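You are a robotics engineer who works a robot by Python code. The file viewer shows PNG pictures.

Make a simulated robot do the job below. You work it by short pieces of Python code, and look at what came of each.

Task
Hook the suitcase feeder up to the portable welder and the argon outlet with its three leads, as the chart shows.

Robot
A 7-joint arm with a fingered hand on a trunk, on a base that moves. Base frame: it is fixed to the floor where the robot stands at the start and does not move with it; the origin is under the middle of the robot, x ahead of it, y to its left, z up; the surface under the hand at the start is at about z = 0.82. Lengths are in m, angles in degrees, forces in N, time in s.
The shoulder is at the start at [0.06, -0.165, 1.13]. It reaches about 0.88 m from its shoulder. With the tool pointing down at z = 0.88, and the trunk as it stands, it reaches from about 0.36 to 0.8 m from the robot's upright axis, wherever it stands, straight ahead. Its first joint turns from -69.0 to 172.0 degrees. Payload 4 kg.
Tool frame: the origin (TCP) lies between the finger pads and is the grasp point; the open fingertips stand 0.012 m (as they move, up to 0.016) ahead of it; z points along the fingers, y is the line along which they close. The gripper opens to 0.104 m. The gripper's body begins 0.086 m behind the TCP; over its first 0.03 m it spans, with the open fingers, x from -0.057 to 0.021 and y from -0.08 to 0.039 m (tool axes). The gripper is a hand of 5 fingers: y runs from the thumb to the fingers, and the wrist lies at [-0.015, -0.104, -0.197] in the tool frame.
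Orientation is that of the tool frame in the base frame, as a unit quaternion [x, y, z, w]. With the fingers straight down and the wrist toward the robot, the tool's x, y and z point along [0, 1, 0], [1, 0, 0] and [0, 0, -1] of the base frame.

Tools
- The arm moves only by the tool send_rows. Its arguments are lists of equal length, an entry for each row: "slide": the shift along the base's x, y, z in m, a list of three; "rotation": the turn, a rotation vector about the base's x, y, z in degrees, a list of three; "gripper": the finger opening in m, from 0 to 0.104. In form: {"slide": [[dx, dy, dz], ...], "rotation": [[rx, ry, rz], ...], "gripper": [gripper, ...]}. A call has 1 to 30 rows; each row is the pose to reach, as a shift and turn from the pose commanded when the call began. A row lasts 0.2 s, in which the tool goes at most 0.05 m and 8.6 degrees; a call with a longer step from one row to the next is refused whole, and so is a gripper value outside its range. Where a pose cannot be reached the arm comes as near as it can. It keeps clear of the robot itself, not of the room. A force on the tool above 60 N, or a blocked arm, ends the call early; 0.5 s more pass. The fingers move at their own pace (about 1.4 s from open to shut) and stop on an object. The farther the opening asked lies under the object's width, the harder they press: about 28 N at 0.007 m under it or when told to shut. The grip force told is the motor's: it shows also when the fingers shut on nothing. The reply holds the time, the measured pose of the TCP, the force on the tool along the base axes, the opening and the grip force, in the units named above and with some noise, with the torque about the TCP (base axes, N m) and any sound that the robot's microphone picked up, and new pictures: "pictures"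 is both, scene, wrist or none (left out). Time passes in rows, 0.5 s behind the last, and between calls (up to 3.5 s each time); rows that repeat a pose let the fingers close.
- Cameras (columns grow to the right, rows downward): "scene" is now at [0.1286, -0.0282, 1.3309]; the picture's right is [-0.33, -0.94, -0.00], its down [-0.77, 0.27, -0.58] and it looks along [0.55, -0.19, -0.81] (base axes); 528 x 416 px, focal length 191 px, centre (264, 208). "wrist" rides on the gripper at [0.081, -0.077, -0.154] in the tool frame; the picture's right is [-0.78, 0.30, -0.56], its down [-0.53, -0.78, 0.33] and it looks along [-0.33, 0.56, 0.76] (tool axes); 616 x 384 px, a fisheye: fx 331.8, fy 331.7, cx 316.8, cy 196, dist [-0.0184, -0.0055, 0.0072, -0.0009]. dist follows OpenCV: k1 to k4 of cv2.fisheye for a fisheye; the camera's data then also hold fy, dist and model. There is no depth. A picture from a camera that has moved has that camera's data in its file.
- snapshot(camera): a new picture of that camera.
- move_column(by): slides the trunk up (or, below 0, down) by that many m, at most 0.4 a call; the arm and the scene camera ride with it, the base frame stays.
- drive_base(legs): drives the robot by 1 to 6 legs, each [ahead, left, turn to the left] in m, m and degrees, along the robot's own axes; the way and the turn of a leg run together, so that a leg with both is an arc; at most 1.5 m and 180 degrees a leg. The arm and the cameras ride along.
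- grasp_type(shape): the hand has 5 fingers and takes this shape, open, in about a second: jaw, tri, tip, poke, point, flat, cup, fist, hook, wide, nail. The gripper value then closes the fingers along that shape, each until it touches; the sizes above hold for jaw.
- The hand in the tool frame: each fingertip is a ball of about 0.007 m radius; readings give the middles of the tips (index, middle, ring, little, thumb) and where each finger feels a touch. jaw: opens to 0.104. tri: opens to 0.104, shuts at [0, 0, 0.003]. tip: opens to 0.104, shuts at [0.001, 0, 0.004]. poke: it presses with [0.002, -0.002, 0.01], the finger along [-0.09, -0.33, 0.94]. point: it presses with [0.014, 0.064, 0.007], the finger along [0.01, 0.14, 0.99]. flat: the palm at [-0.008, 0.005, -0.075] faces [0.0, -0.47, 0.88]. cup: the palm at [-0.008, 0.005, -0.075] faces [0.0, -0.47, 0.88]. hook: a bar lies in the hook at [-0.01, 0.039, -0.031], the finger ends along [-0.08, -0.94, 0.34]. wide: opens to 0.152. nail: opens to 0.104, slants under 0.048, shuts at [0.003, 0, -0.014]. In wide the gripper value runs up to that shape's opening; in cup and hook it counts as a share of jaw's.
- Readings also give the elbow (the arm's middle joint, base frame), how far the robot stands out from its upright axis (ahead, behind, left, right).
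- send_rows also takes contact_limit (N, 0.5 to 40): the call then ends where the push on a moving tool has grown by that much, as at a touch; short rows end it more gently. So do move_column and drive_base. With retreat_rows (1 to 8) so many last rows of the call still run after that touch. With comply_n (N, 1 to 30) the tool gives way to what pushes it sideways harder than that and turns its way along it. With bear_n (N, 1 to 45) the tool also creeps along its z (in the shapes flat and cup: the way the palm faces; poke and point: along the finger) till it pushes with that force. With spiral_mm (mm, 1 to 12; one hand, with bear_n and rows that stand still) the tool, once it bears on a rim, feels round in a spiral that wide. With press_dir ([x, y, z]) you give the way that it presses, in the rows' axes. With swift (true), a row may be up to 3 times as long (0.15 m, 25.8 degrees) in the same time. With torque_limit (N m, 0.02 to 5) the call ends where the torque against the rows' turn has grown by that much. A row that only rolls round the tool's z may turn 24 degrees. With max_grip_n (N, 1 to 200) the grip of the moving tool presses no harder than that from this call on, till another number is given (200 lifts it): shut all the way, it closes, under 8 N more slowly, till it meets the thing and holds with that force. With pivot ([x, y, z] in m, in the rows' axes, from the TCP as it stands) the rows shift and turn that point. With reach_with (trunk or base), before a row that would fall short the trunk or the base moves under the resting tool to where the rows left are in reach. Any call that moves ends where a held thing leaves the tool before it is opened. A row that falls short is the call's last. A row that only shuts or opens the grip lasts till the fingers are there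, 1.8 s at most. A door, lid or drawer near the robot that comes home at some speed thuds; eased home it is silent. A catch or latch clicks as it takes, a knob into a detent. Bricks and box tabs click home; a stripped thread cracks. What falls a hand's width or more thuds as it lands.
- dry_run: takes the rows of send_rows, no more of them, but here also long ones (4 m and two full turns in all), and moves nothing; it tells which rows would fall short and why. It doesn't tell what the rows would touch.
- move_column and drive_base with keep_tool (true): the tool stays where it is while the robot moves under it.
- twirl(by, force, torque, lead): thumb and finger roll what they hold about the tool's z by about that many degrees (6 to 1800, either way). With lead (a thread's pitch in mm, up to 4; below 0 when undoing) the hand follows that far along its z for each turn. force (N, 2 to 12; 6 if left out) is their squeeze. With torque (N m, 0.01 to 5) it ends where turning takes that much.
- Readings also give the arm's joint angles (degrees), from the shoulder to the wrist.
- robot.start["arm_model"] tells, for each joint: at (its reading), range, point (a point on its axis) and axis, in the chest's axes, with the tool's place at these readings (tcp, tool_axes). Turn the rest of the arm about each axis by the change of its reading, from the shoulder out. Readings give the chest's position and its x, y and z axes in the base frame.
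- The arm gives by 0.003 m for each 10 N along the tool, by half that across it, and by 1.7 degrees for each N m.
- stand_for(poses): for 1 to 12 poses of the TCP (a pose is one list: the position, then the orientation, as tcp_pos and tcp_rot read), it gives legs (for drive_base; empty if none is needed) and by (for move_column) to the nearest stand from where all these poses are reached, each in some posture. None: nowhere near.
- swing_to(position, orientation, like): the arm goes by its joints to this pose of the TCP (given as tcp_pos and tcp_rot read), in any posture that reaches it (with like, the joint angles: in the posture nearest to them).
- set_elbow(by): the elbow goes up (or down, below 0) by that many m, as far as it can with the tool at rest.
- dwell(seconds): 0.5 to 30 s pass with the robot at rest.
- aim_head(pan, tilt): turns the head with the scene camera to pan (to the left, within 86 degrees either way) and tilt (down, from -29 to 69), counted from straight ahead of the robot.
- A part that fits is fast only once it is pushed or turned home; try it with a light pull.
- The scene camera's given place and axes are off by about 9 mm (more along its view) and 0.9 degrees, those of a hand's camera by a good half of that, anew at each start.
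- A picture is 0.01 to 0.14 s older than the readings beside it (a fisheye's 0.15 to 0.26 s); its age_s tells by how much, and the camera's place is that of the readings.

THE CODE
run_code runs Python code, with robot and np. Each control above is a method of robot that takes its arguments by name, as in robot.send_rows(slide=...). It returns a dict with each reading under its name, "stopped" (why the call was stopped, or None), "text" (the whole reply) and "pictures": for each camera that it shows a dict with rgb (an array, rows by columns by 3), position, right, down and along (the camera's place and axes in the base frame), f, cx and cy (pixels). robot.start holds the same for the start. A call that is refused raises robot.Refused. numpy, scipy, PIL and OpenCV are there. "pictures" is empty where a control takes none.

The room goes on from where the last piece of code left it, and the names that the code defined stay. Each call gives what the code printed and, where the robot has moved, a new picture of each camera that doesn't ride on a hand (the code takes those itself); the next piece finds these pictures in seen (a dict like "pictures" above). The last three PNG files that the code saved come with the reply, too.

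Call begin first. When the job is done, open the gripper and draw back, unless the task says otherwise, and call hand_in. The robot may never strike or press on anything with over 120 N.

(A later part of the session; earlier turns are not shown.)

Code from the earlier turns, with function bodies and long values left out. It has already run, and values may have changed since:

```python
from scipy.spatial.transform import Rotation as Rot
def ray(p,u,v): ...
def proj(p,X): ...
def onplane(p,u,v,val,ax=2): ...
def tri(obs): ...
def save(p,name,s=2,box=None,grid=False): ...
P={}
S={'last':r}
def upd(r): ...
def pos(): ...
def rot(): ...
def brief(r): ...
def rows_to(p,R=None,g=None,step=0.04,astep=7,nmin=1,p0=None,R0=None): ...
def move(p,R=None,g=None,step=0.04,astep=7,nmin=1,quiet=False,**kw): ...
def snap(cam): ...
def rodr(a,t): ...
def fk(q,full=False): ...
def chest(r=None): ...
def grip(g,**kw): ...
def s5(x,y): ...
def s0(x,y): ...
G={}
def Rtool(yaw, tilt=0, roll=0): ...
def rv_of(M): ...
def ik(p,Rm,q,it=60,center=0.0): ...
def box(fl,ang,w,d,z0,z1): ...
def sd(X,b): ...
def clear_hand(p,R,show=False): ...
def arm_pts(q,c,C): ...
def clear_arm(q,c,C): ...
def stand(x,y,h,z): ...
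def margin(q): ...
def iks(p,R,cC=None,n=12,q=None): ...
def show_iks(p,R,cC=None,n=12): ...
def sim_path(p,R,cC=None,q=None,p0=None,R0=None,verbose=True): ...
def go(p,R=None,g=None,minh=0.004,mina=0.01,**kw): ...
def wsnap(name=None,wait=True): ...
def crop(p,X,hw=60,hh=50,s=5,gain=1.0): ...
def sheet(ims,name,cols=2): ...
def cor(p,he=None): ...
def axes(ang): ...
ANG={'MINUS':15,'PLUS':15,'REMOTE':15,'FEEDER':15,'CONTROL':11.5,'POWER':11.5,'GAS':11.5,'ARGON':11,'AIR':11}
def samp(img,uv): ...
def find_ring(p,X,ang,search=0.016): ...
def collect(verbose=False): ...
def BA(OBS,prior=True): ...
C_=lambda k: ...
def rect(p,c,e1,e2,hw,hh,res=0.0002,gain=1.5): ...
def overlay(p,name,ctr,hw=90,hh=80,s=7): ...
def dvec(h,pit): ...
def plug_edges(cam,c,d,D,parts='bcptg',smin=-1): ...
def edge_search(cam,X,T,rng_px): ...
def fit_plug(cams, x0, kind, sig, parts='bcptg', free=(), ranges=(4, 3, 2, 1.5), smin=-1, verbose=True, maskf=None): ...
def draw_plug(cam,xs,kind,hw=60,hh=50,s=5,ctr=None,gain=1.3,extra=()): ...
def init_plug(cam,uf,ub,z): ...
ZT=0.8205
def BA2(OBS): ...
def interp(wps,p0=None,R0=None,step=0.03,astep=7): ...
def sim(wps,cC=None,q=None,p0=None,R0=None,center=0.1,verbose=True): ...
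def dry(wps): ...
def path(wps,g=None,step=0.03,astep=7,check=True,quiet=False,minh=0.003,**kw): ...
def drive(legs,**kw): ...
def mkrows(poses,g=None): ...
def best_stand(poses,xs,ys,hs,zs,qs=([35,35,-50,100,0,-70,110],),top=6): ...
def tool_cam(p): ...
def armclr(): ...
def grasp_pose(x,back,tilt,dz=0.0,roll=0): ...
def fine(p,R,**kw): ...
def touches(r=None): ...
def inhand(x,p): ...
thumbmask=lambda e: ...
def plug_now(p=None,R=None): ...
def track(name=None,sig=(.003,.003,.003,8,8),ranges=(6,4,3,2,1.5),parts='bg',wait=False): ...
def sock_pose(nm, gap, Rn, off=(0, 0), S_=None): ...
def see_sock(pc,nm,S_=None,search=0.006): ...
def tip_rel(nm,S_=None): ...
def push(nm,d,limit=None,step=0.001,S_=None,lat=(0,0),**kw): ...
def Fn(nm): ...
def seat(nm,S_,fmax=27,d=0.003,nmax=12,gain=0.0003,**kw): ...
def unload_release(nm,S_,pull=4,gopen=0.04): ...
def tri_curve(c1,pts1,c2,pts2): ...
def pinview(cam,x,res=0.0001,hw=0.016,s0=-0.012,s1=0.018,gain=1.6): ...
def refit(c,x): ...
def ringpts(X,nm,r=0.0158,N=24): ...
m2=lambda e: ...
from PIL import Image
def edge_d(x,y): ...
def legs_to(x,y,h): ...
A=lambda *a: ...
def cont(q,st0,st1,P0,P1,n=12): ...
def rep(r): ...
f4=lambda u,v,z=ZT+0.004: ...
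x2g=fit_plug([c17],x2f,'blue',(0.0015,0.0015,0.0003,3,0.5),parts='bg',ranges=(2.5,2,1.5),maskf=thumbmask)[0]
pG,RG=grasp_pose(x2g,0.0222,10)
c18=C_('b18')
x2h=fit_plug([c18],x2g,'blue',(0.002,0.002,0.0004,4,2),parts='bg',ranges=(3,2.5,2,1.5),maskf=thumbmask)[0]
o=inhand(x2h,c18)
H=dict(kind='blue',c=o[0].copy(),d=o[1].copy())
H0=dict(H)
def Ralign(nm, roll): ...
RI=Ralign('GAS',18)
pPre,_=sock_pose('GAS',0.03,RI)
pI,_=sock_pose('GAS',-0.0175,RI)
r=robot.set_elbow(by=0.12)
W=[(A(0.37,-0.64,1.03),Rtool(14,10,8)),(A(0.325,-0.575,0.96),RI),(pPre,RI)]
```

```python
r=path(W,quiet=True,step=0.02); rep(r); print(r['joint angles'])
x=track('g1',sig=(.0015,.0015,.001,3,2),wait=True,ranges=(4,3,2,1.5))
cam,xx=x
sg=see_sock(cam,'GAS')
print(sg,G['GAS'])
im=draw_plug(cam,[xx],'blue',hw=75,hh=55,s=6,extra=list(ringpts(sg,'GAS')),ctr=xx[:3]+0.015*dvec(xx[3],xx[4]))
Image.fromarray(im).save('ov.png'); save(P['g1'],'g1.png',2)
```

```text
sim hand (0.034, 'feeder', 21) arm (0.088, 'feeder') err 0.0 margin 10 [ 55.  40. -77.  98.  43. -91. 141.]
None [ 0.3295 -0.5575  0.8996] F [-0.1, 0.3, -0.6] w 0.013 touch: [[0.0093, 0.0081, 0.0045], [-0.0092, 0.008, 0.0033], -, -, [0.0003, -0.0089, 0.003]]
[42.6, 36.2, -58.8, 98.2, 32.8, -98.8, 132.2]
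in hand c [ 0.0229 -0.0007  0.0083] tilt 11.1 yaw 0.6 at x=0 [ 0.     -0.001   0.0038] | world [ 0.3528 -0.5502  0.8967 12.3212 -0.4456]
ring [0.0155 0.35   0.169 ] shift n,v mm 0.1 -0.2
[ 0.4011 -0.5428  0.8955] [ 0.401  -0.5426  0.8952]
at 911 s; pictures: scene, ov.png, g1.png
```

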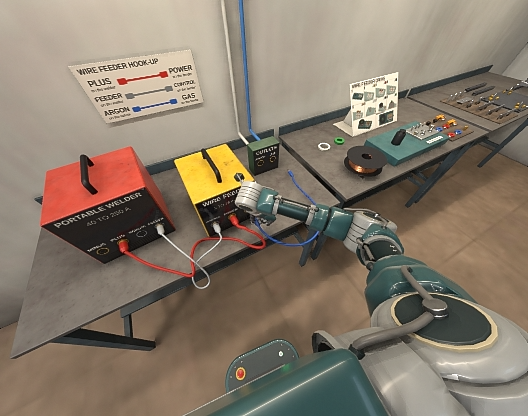

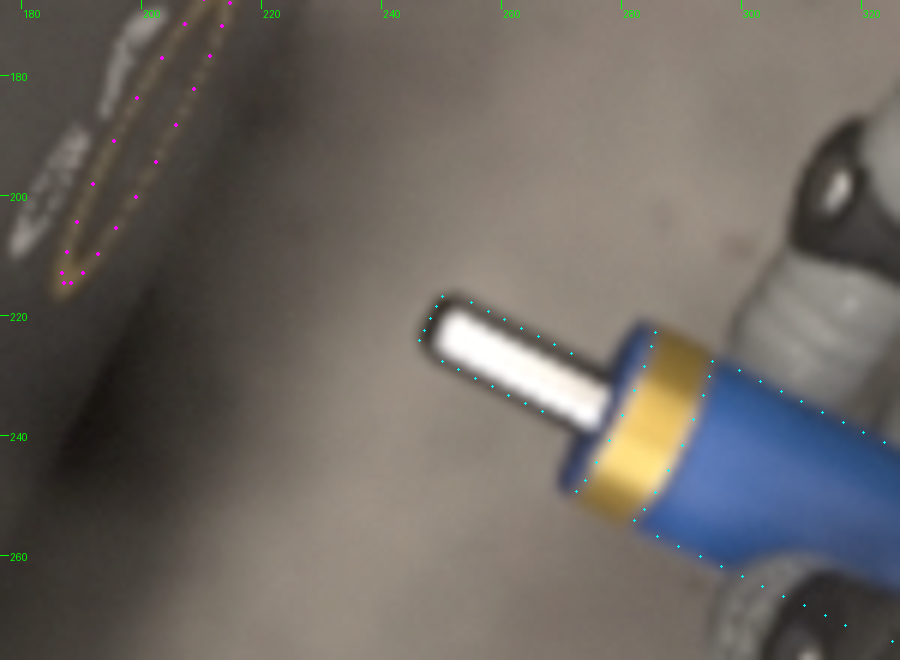

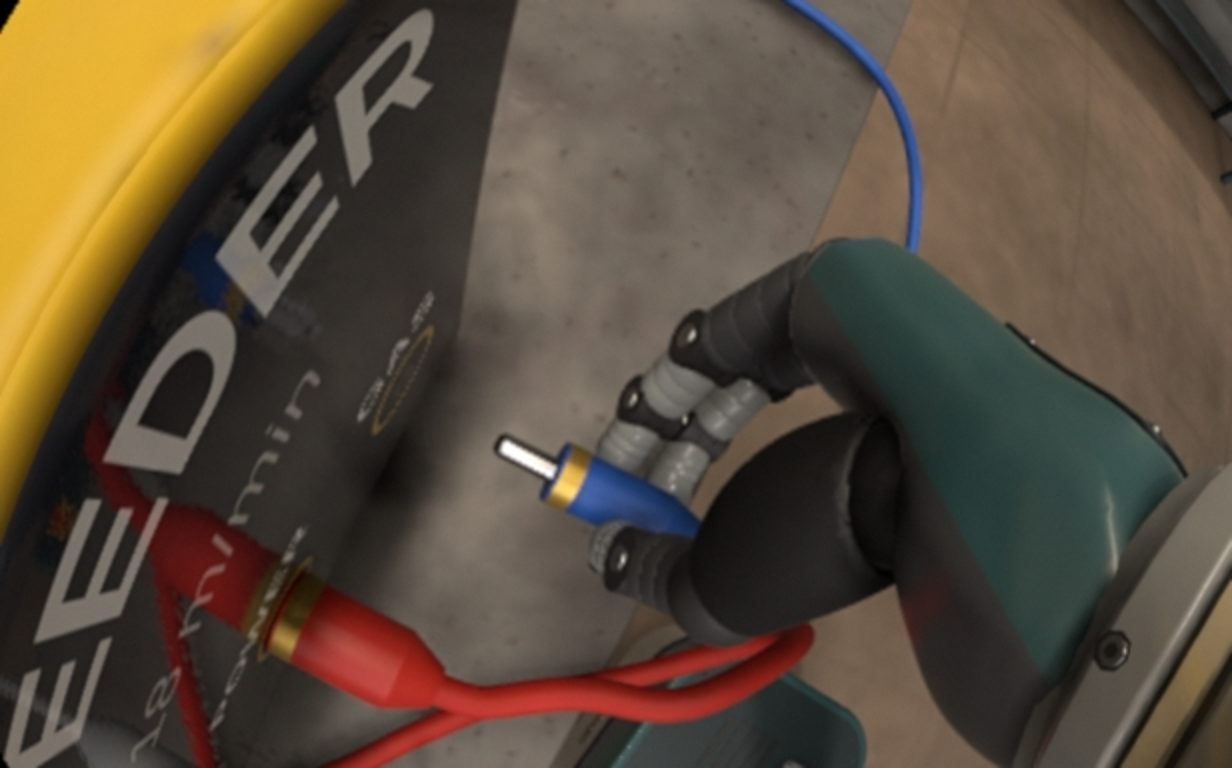

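```python
Sg=np.array(sg)
RI=Ralign('GAS',18)
p,_=sock_pose('GAS',0.005,RI,S_=Sg)
r=move(p,RI,step=0.008,quiet=True,contact_limit=3)
r=fine(p,RI)
print(tip_rel('GAS',S_=Sg))
wsnap('g2',wait=True); cam=C_('g2')
im=draw_plug(cam,[plug_now()],'blue',hw=75,hh=55,s=6,extra=list(ringpts(Sg,'GAS')))
Image.fromarray(im).save('ov.png')
```

```text
[-6.8 -0.1 -1.5]
at 913 s; pictures: scene, ov.png
```

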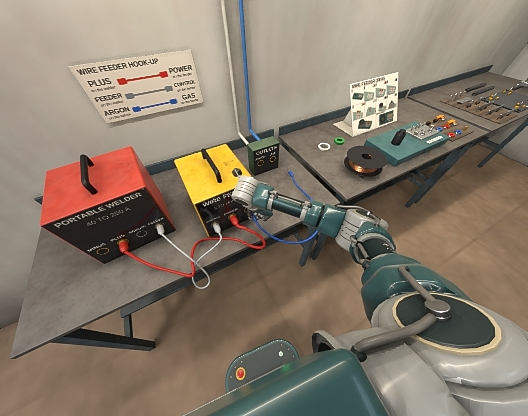

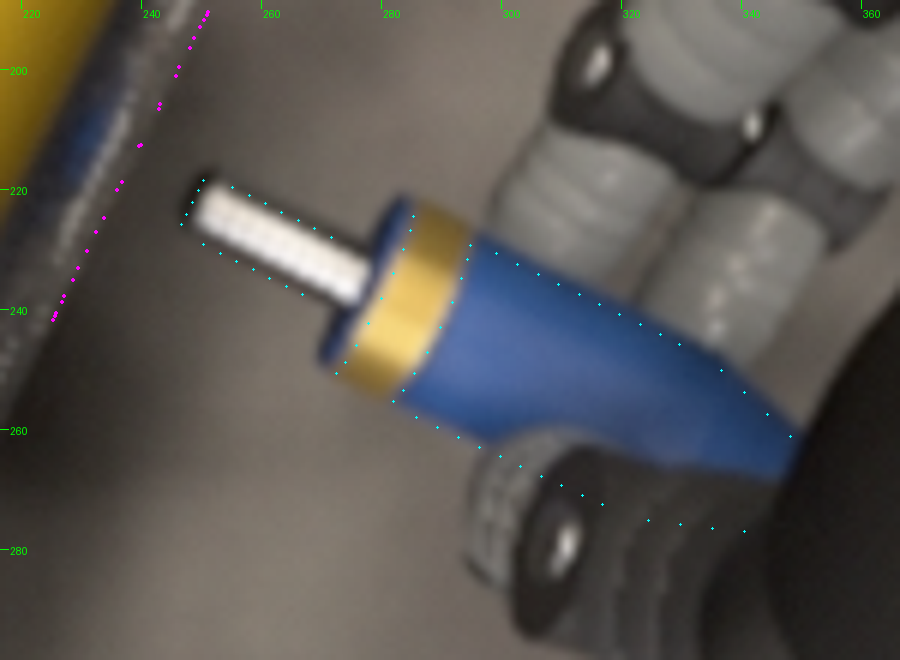

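```python
r=push('GAS',0.003,limit=4,S_=Sg,lat=(0,0.0012))
r=push('GAS',0.016,limit=4,S_=Sg)
wsnap('g3',wait=False); cam=C_('g3')
im=draw_plug(cam,[plug_now()],'blue',hw=75,hh=55,s=6,extra=list(ringpts(Sg,'GAS')))
Image.fromarray(im).save('ov.png')
```

```text
tip [-4.   0.5  0.8] F n,v,z [-1.2 -0.5 -1.4] T [ 0.04  0.   -0.01] w 0.0124 16.4 []
tip [ 6.1  1.2 -0.1] F n,v,z [-2.4 -0.7 -0.7] T [-0.02  0.02  0.  ] w 0.0123 16.2 ['stopped in row 11: the force on the tool changed by as much as was ask']
at 917 s; pictures: scene, ov.png
```

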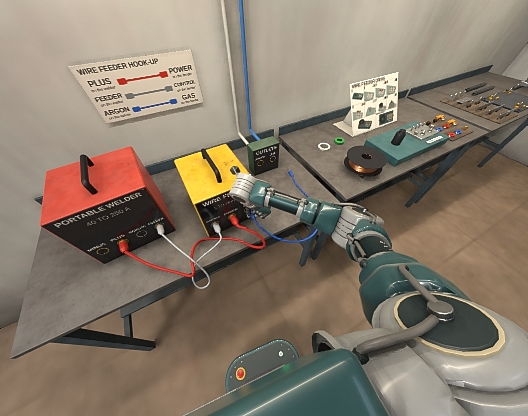

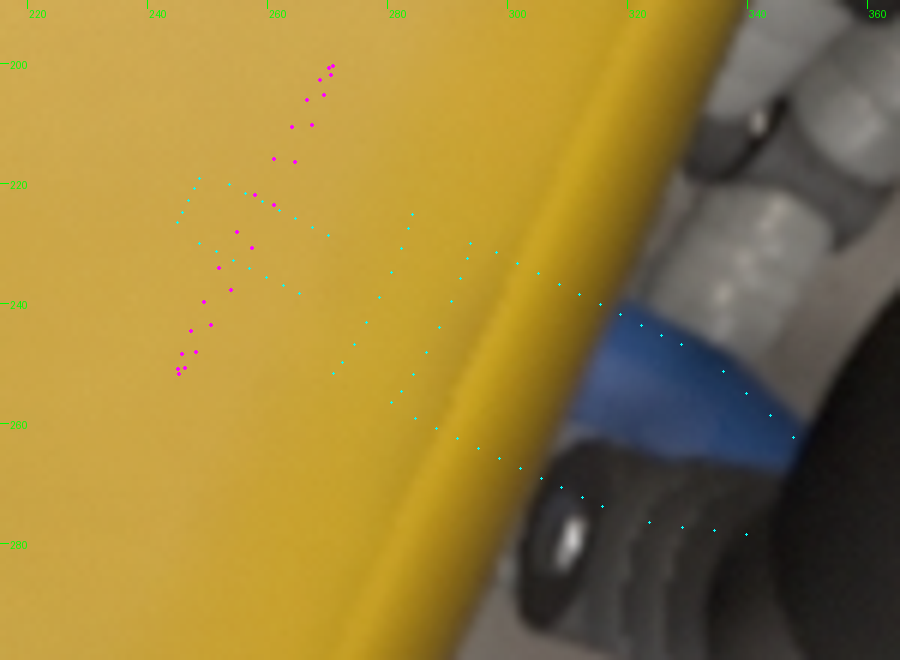

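```python
r=seat('GAS',Sg,fmax=20,d=0.003,nmax=8)
print(touches(),clear_hand(pos(),rot()))
wsnap('g4',wait=False); cam=C_('g4')
im=draw_plug(cam,[plug_now()],'blue',hw=75,hh=55,s=6,extra=list(ringpts(Sg,'GAS')))
Image.fromarray(im).save('ov.png')
```

```text
tip [6.2 0.2 0.6] F n,v,z [-4.6 -0.2 -1.1] T [0.03 0.03 0.  ] w 0.0123 15.7 []
tip [11.   0.6  0. ] F n,v,z [-3.6 -0.6 -0.2] T [-0.01 -0.02 -0.02] w 0.0118 16.6 []
tip [12.8  0.5 -0.1] F n,v,z [-5.6 -0.1 -0.6] T [0.03 0.   0.02] w 0.0118 16.6 []
tip [14.2 -0.4  0.9] F n,v,z [-9.1 -0.4  0.4] T [ 0.02 -0.01  0.03] w 0.0117 16.2 []
tip [15.4 -0.6 -0.8] F n,v,z [-13.4  -1.    0.3] T [-0.01  0.02 -0.04] w 0.0117 16.2 []
tip [18.   0.2  1.4] F n,v,z [-16.4  -1.2   0.2] T [ 0.    0.02 -0.02] w 0.0117 15.2 []
tip [22.   0.5  0.8] F n,v,z [-14.   -0.3   0.4] T [0.01 0.03 0.02] w 0.0117 15.9 ['heard: snap']
touch: [[0.0081, 0.0066, 0.0052], [-0.0103, 0.0078, 0.0027], -, -, [-0.0035, -0.0099, 0.0035]] {'feeder': (0.002, 0), 'hF': (0.022, 21), 'table': (0.06, 1)}
at 924 s; pictures: scene, ov.png
```

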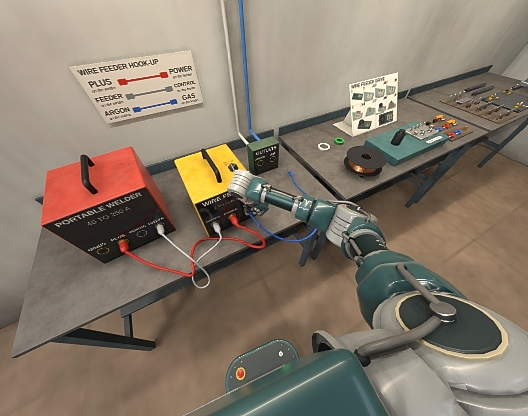

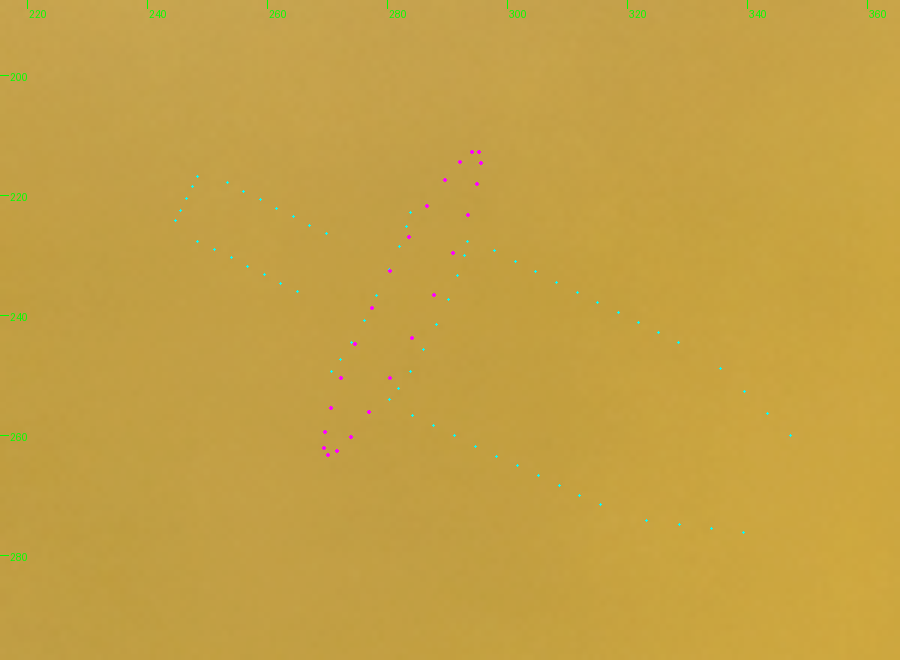

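```python
r=unload_release('GAS',Sg,pull=4,gopen=0.034)
R=rot(); p=pos(); a=A(np.cos(np.radians(11)),np.sin(np.radians(11)),0)
r=path([(p+A(0,0,0.03)-0.012*a,R),(p+A(0,0,0.05)-0.06*a,R)],step=0.012,contact_limit=5,quiet=True); rep(r)
wsnap('g5',wait=True); save(P['g5'],'g5.png',2)
```

```text
tip [19.9 -1.1  1.1] F n,v,z [-9.2  1.   0.6] T [-0.04  0.01  0.04] w 0.0118 15.8 []
tip [19.  -0.4  1. ] F n,v,z [-1.2  0.2 -0.3] T [-0.01 -0.05  0.09] w 0.0125 16.1 []
tip [17.9  0.9  1.4] F n,v,z [2.9 0.6 0.1] T [-0.02 -0.05  0.09] w 0.0123 15.9 []
tip [15.7  0.4  0.7] F n,v,z [ 4.5  0.3 -1.9] T [-0.01 -0.05  0.1 ] w 0.0117 16.7 []
tip [16.1  0.4  0.6] F n,v,z [ 4.6  0.2 -1. ] T [-0.01 -0.03  0.09] w 0.0118 16.0 []
sim hand (0.012, 'feeder', 0) arm (0.067, 'feeder') err 0.0 margin 11 [  49.   40.  -61.  105.   40. -104.  137.]
None [ 0.317  -0.5611  0.9502] F [0.6, 0.3, -0.5] w 0.0333 None
at 934 s; pictures: scene, g5.png
```

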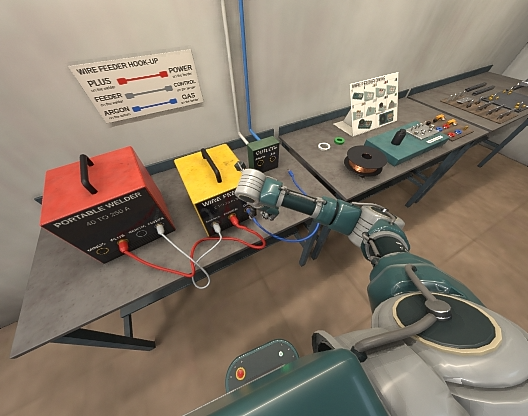

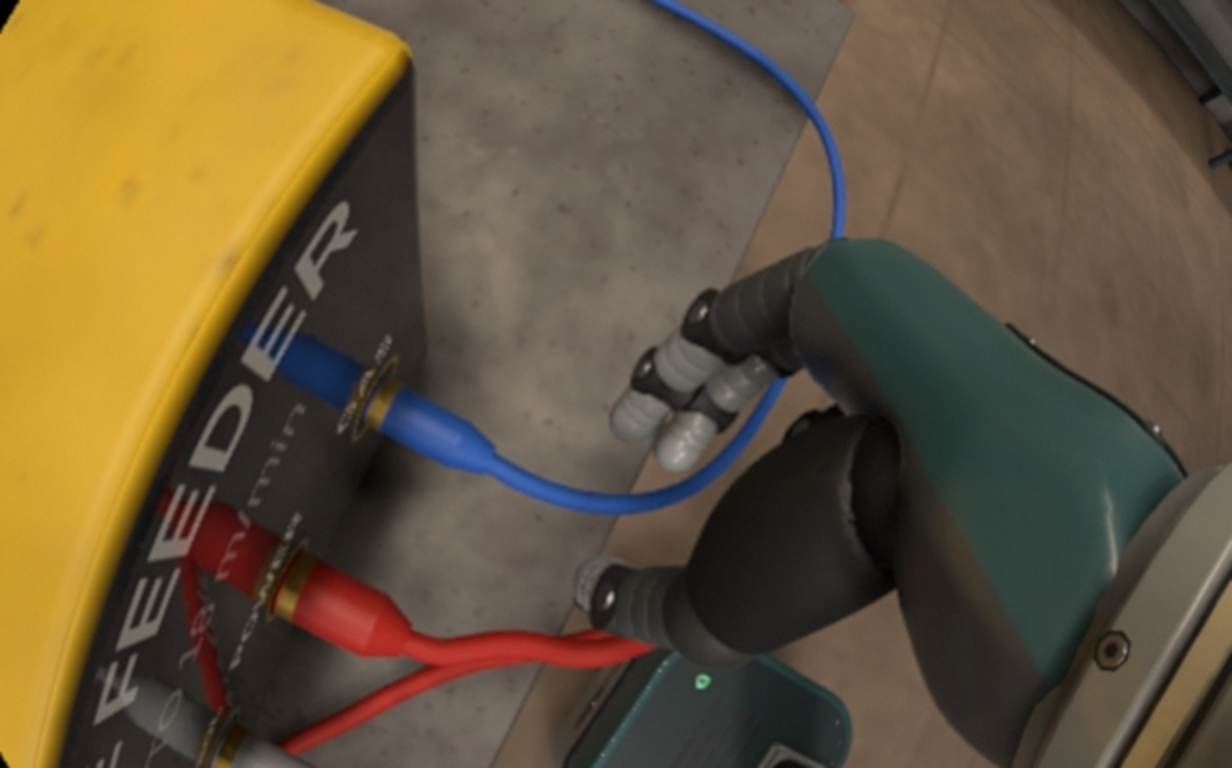

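```python
r=path([(A(0.32,-0.60,1.02),Rtool(10,10,10)),(A(0.39,-0.70,1.02),Rtool(5,10,0))],quiet=True); rep(r); print(r['joint angles'],r['elbow'])
r=drive(legs_to(-0.04,-0.58,1.9)); rep(S['last']); print(S['last']['joint angles'],S['last']['robot x, y, heading'])
wsnap('g6',wait=True); save(P['g6'],'g6.png',2)
```

```text
sim hand (0.056, 'feeder', 13) arm (0.133, 'feeder') err 0.0 margin 4 [  76.   47.  -87.   92.   47. -102.  134.]
None [ 0.3907 -0.7006  1.0212] F [0.4, -0.2, -0.1] w 0.0331 None
[67.2, 46.1, -73.4, 92.4, 39.4, -107.3, 128.6] [0.094, -0.8168, 1.2147]
drive clearance (0.079, 'feeder') (0.13, 'feeder')
None [-0.0369, -0.5802, 1.8] [0.5666, -0.8528, 1.0211] [-0.0343, -0.5848, 1.3082]
None [ 0.5666 -0.8528  1.0211] F [0.5, -1.0, 0.2] w 0.0331 None
[67.2, 46.0, -73.5, 92.4, 39.2, -107.3, 128.7] [-0.0369, -0.5802, 1.8]
at 939 s; pictures: scene, g6.png
```

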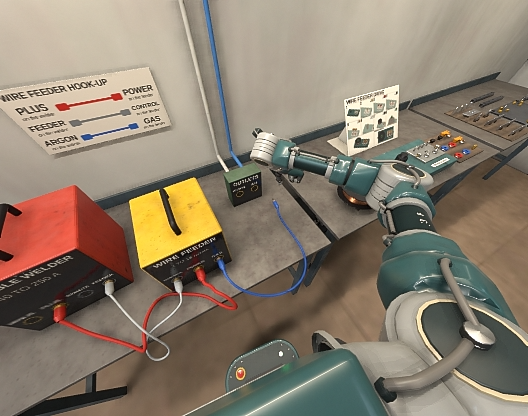

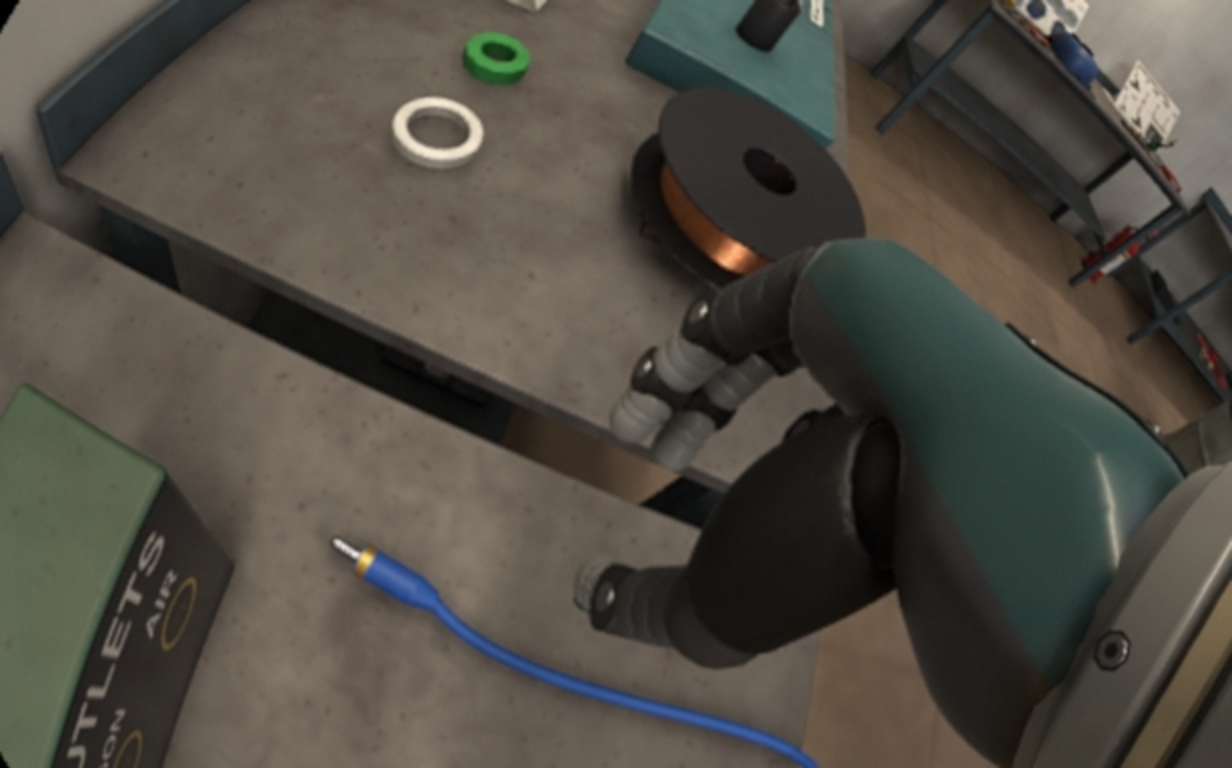

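```python
c6=C_('g6')
x1=init_plug(c6,(361/2,559/2),(437/2,603/2),ZT+0.0086)
x1=fit_plug([c6],x1,'blue',(0.002,0.002,0.0003,4,0.5),ranges=(2.5,2,1.5))[0]
pG,RG=grasp_pose(x1,0.0222,10); print(pG,clear_hand(pG,RG))
H=dict(H0)
for roll in (0,8,15):
    RI=Ralign('ARGON',roll); pI,_=sock_pose('ARGON',-0.02,RI); pPre,_=sock_pose('ARGON',0.03,RI)
    print(roll,pI,clear_hand(pI,RI),clear_hand(pPre,RI))
    sim([(pG+A(0,0,0.07),RG),(pG,RG),(pG+A(-0.01,0,0.07),RG),(pPre,RI),(pI,RI)])
r=path([(pG+A(-0.003,0,0.06),RG)],quiet=True); rep(r); print(r['joint angles'],r['elbow'])
wsnap('g7',wait=True); c7=C_('g7')
x1f=fit_plug([c6,c7],x1,'blue',(0.002,0.002,0.0003,4,0.5),parts='bg',ranges=(2.5,2,1.5),maskf=thumbmask)[0]
sheet([draw_plug(c,[x1f],'blue',hw=55,hh=45,s=5) for c in (c6,c7)],'ov.png')
```

```text
blue [ 0.6366 -0.8349  0.8291  1.8601 -0.1278] sd [0.0001 0.0002 0.0003 0.363  0.4903] {} rms 0.44
[ 0.6137 -0.8357  0.8328] {'table': (-0.001, 1), 'outlet': (0.01, 21), 'pipes': (0.078, 21)}
0 [ 0.6529 -0.6903  0.8994] {'outlet': (0.002, 0), 'feeder': (0.015, 20), 'table': (0.065, 1)} {'feeder': (0.014, 20), 'outlet': (0.052, 0), 'table': (0.065, 1)}
sim hand (0.002, 'outlet', 0) arm (0.014, 'feeder') err 0.0 margin 11 [ 60.  10. -67.  50.  20. -93. 123.]
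8 [ 0.6529 -0.6909  0.8992] {'outlet': (0.002, 0), 'feeder': (0.044, 20), 'table': (0.062, 1)} {'feeder': (0.043, 20), 'outlet': (0.052, 0), 'table': (0.062, 1)}
sim hand (0.002, 'outlet', 0) arm (0.043, 'feeder') err 0.0 margin 11 [ 59.  14. -65.  53.  27. -90. 122.]
15 [ 0.653  -0.6913  0.8989] {'outlet': (0.002, 0), 'table': (0.06, 1), 'feeder': (0.07, 20)} {'outlet': (0.052, 0), 'table': (0.06, 1), 'feeder': (0.068, 20)}
sim hand (0.002, 'outlet', 0) arm (0.068, 'feeder') err 0.0 margin 11 [ 59.  17. -63.  55.  32. -87. 120.]
sim hand (0.068, 'outlet', 21) arm (0.103, 'outlet') err 0.0 margin 11 [ 61.  32. -78.  66.  33. -92. 131.]
None [ 0.6111 -0.8344  0.8942] F [0.3, 1.1, 0.1] w 0.0331 None
[60.2, 31.9, -76.5, 66.7, 32.6, -93.1, 130.8] [0.2927, -0.8976, 1.1636]
blue [ 0.6367 -0.8354  0.8292  0.789  -0.1466] sd [0.0001 0.0002 0.0003 0.6469 0.4867] {} rms 0.51
at 941 s; pictures: scene, ov.png
```

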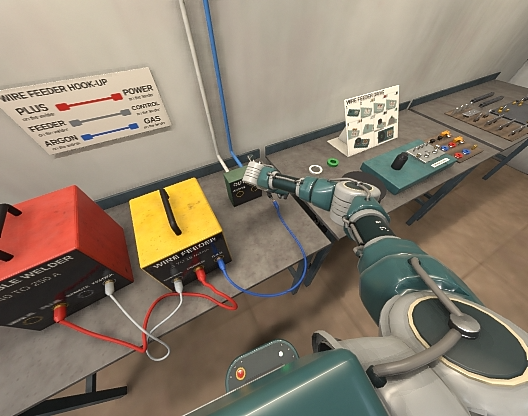

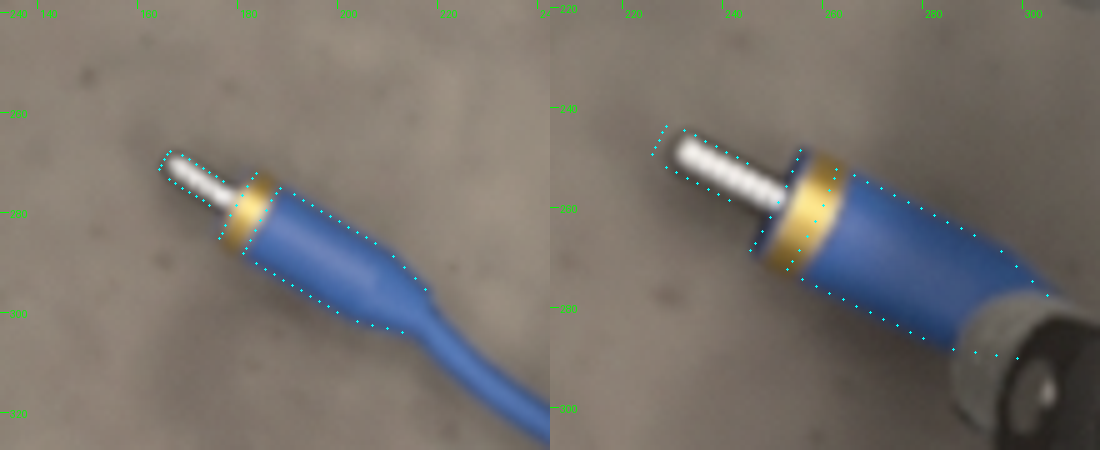

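```python
x1f[0]-=0.001
pG,RG=grasp_pose(x1f,0.0222,10)
r=move(pG+A(0,0,0.011),RG,step=0.012,quiet=True,contact_limit=3); rep(r)
wsnap('g8',wait=True); c8=C_('g8')
x1g=fit_plug([c8],x1f,'blue',(0.0015,0.0015,0.0003,3,0.5),parts='bg',ranges=(2.5,2,1.5),maskf=thumbmask)[0]
im1=draw_plug(c8,[x1g],'blue',hw=60,hh=50,s=5)
pG,RG=grasp_pose(x1g,0.0222,10)
r=move(pG+A(0,0,0.005),RG,step=0.004,quiet=True,contact_limit=3)
r=move(pG+A(0,0,-0.002),RG,step=0.001,quiet=True,contact_limit=2); rep(r)
grip(0.003,max_grip_n=16); rep(S['last']); print(S['last']['fingertips'])
wsnap('g9',wait=True); c9=C_('g9')
x1h=fit_plug([c9],x1g,'blue',(0.002,0.002,0.0004,4,2),parts='bg',ranges=(3,2.5,2,1.5),maskf=thumbmask)[0]
o=inhand(x1h,c9); print(o)
sheet([im1,draw_plug(c9,[x1h],'blue',hw=60,hh=50,s=5)],'ov.png')
```

```text
None [ 0.6136 -0.8381  0.8423] F [-0.6, -0.2, 0.1] w 0.0331 None
blue [ 0.6356 -0.8354  0.8292  1.1984 -0.1935] sd [0.0001 0.0002 0.0003 0.5198 0.486 ] {} rms 0.58
stopped in row 6: the force on the tool changed by as much as was asked; the commanded pose now lies on the row's line, as far along as the tool got [ 0.6135 -0.8361  0.8338] F [0.6, -1.4, 2.2] w 0.0335 touch: [-, [-0.013, 0.0217, 0.0111], -, -, -]
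None [ 0.612  -0.8347  0.8339] F [0.3, 0.7, 1.0] w 0.0121 touch: [[0.0077, 0.0091, 0.0048], [-0.0086, 0.0092, 0.0031], -, -, [-0.0007, -0.0089, 0.0028]]
[[0.0077, 0.0125, 0.0035], [-0.0074, 0.0131, 0.0037], [-0.0248, -0.0071, -0.063], [-0.0363, -0.008, -0.0683], [0.0003, -0.0139, 0.0021]]
blue [ 0.6353 -0.8345  0.8293  3.0062 -0.702 ] sd [0.0002 0.0003 0.0004 0.8101 1.4295] {} rms 0.6
(array([0.0222, 0.0001, 0.0084]), array([ 0.9836, -0.0304,  0.1775]))
at 949 s; pictures: scene, ov.png
```

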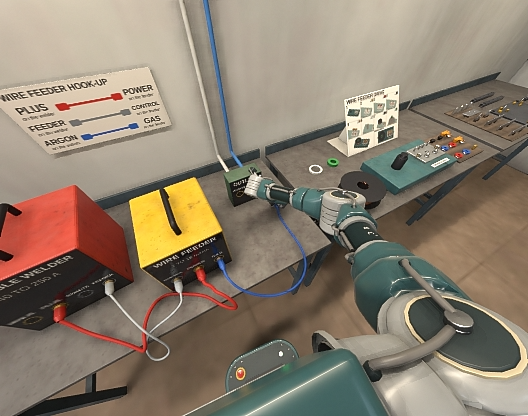

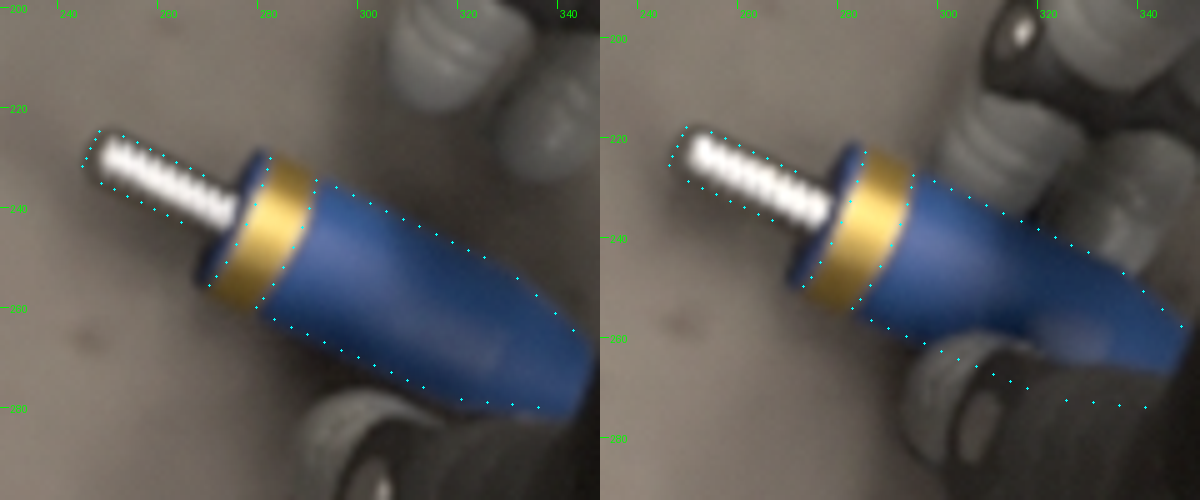

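```python
H=dict(kind='blue',c=o[0].copy(),d=o[1].copy()); H0=dict(H)
RI=Ralign('ARGON',8); pPre,_=sock_pose('ARGON',0.035,RI)
r=path([(pos()+A(-0.012,0.005,0.06),RG),(pPre,RI)],quiet=True,step=0.02); rep(r); print(r['joint angles'])
x=track('a1',sig=(.0015,.0015,.001,3,2),wait=True,ranges=(4,3,2,1.5))
cam,xx=x
sa=see_sock(cam,'ARGON')
print(sa,G['ARGON'])
im=draw_plug(cam,[xx],'blue',hw=80,hh=60,s=6,extra=list(ringpts(sa,'ARGON')),ctr=xx[:3]+0.022*dvec(xx[3],xx[4]))
Image.fromarray(im).save('ov.png'); save(P['a1'],'a1.png',2)
```

```text
sim hand (0.031, 'outlet', 21) arm (0.039, 'feeder') err 0.0 margin 17 [ 56.  22. -68.  70.  30. -98. 131.]
None [ 0.5963 -0.7005  0.8987] F [0.8, -0.1, -0.7] w 0.0115 touch: [[0.0073, 0.0078, 0.0047], [-0.008, 0.0077, 0.0026], -, -, [-0.0002, -0.0103, 0.0036]]
[59.4, 23.6, -74.9, 72.0, 35.0, -96.1, 135.3]
in hand c [ 0.023  -0.0018  0.0089] tilt 11.5 yaw -1.9 at x=0 [ 0.     -0.001   0.0042] | world [ 0.6199 -0.6949  0.8944  9.3399 -0.8205]
ring not found
[ 0.6723 -0.6857  0.8952] [ 0.6723 -0.6857  0.8952]
at 952 s; pictures: scene, ov.png, a1.png
```

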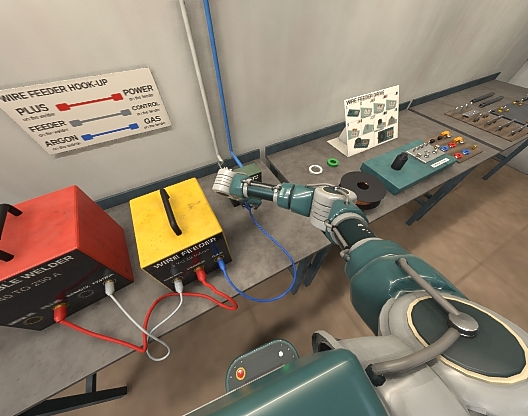

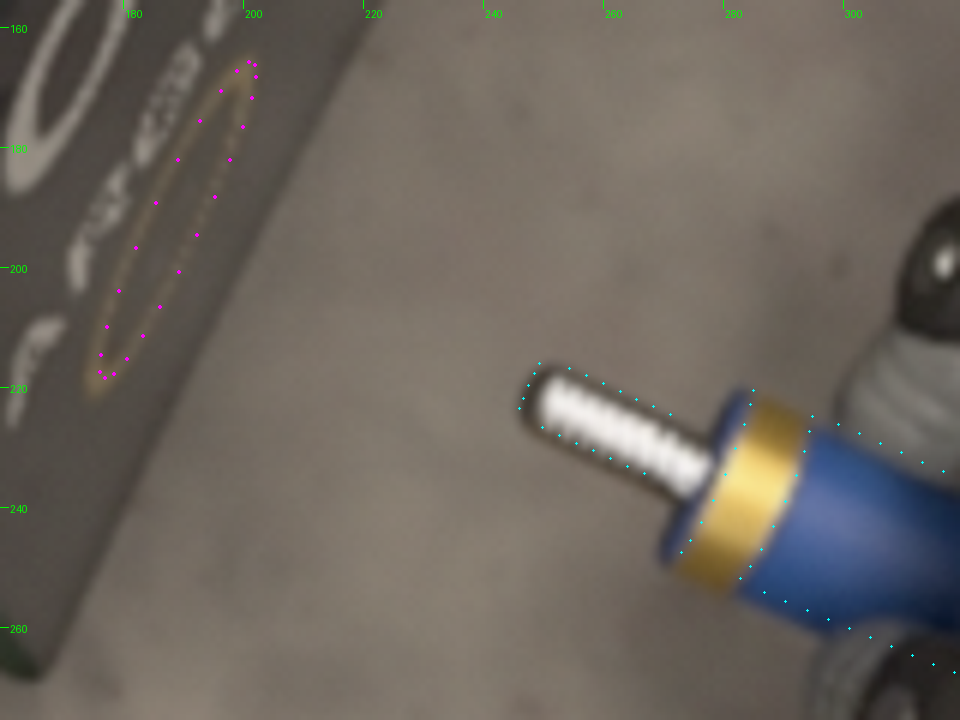

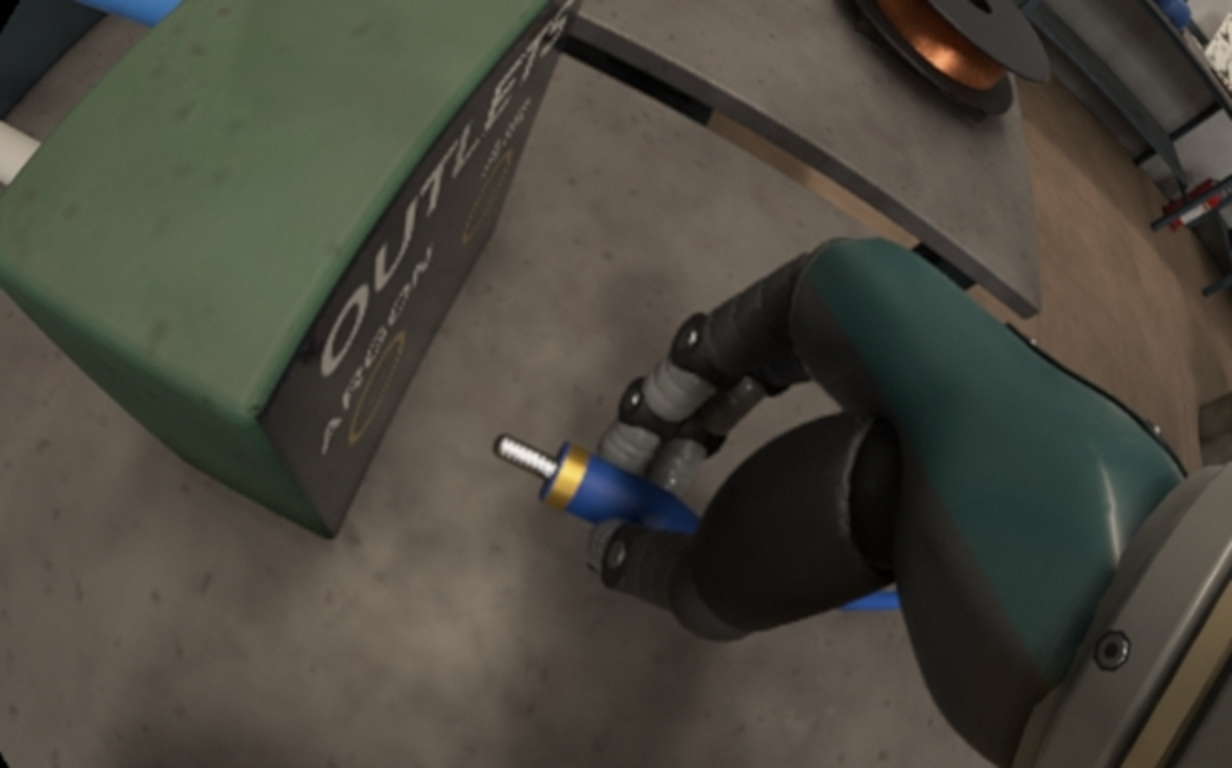

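```python
Sa=np.array(G['ARGON'],float); Sa[2]=0.8955; Sa[1]+=0.0003
H['c']=A(0.0229,-0.0013,0.0086); d_=A(0.982,-0.015,0.19); H['d']=d_/np.linalg.norm(d_)
RI=Ralign('ARGON',8)
p,_=sock_pose('ARGON',0.006,RI,S_=Sa)
r=move(p,RI,step=0.008,quiet=True,contact_limit=3)
t=tip_rel('ARGON',S_=Sa); print(t)
wsnap('a2',wait=True); cam=C_('a2')
Image.fromarray(draw_plug(cam,[plug_now()],'blue',hw=75,hh=55,s=6,extra=list(ringpts(Sa,'ARGON')))).save('ov.png')
print(tip_rel('ARGON',S_=Sa))
```

```text
[-4.9  0.7  0.8]
[-5.2  0.5  0.6]
at 955 s; pictures: scene, ov.png
```

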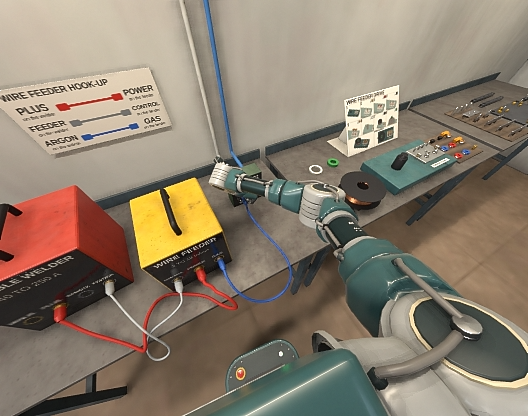

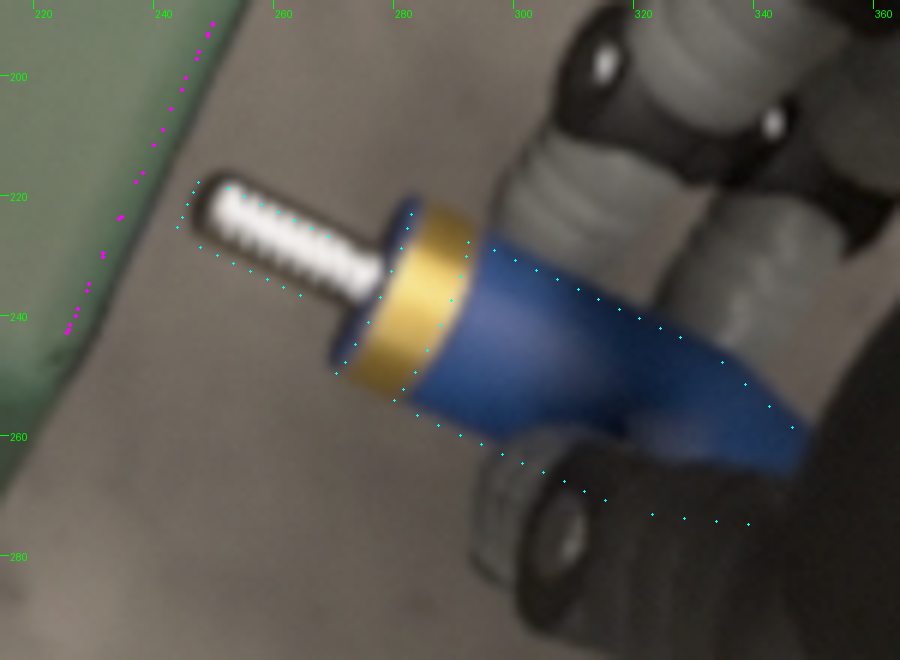

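```python
r=push('ARGON',0.017,limit=4,S_=Sa)
print(tip_rel('ARGON',S_=Sa),touches())
```

```text
tip [6.2 1.  0.5] F n,v,z [-2.6  0.1  0.1] T [-0.    0.04 -0.01] w 0.0112 15.7 ['stopped in row 14: the force on the tool changed by as much as was ask']
[6.2 1.  0.5] touch: [[0.0088, 0.0074, 0.0057], [-0.0096, 0.0093, 0.0035], -, -, [0.0002, -0.009, 0.0032]]
at 958 s; pictures: scene
```

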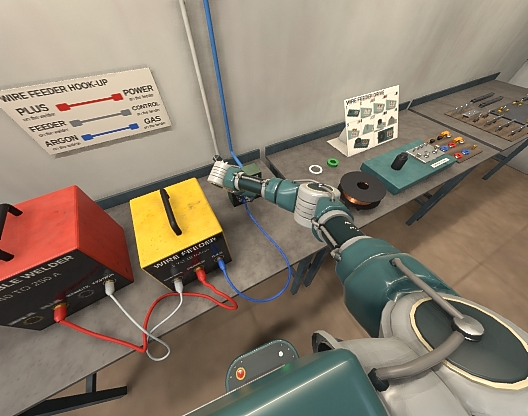

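```python
r=seat('ARGON',Sa,fmax=20,d=0.003,nmax=8)
print(touches(),clear_hand(pos(),rot()))
```

```text
tip [6.5 1.3 0.2] F n,v,z [-6.2 -0.8 -0.6] T [-0.02  0.01 -0.06] w 0.0111 15.8 []
tip [10.9  0.4 -0.2] F n,v,z [-5.  -2.3 -0.5] T [-0.02  0.01 -0.03] w 0.0111 16.4 []
tip [11.6  0.6 -0.6] F n,v,z [-9.4 -0.8  0.5] T [-0.01  0.05 -0.02] w 0.0112 15.5 []
tip [14.3  1.1 -0.9] F n,v,z [-12.6  -2.2   1.7] T [ 0.    0.01 -0.06] w 0.0112 15.9 []
tip [15.  -0.5 -0.8] F n,v,z [-15.7  -2.1   0. ] T [-0.01  0.01 -0.03] w 0.0116 16.1 []
tip [18.6  0.4 -0.2] F n,v,z [-14.6  -1.7   1.9] T [ 0.    0.03 -0.07] w 0.0116 16.2 ['heard: snap']
touch: [[0.0079, 0.0081, 0.0049], [-0.009, 0.0092, 0.0019], -, -, [0.0, -0.009, 0.0025]] {'outlet': (0.006, 0), 'feeder': (0.041, 20), 'table': (0.063, 1)}
at 963 s; pictures: scene
```

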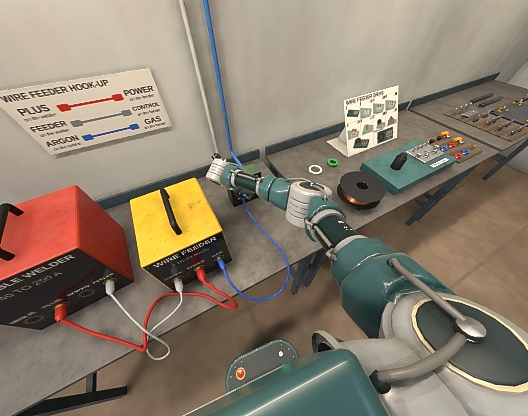

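```python
r=unload_release('ARGON',Sa,pull=4,gopen=0.034)
R=rot(); p=pos(); a=A(np.cos(np.radians(8.9)),np.sin(np.radians(8.9)),0)
r=path([(p+A(0,0,0.03)-0.012*a,R),(p+A(0,0,0.045)-0.055*a,R)],step=0.012,contact_limit=5,quiet=True); rep(r)
wsnap('a5',wait=True); save(P['a5'],'a5.png',2)
cam=C_('a5'); xa=A(*Sa,8.9,0)
Image.fromarray(draw_plug(cam,[xa],'blue',hw=55,hh=45,s=7,extra=list(ringpts(Sa,'ARGON')))).save('ov.png')
```

```text
tip [18.5  0.3  0.2] F n,v,z [-8.6 -0.6 -0.5] T [-0.02  0.01 -0.03] w 0.0119 15.9 []
tip [16.1  0.9  0.6] F n,v,z [ 1.3 -0.8 -1.3] T [-0.01 -0.02  0.08] w 0.0111 15.5 []
tip [15.   0.1  0.2] F n,v,z [ 4.1 -0.5 -1.6] T [-0.02 -0.05  0.11] w 0.011 16.2 []
tip [15.4 -0.1  0.2] F n,v,z [ 2.6  0.8 -1.1] T [-0.   -0.01  0.08] w 0.011 15.7 []
sim hand (0.015, 'outlet', 0) arm (0.051, 'feeder') err 0.0 margin 13 [  61.   26.  -72.   78.   36. -102.  134.]
None [ 0.5936 -0.7003  0.9449] F [-0.3, -0.2, -0.2] w 0.0321 None
at 973 s; pictures: scene, a5.png, ov.png
```

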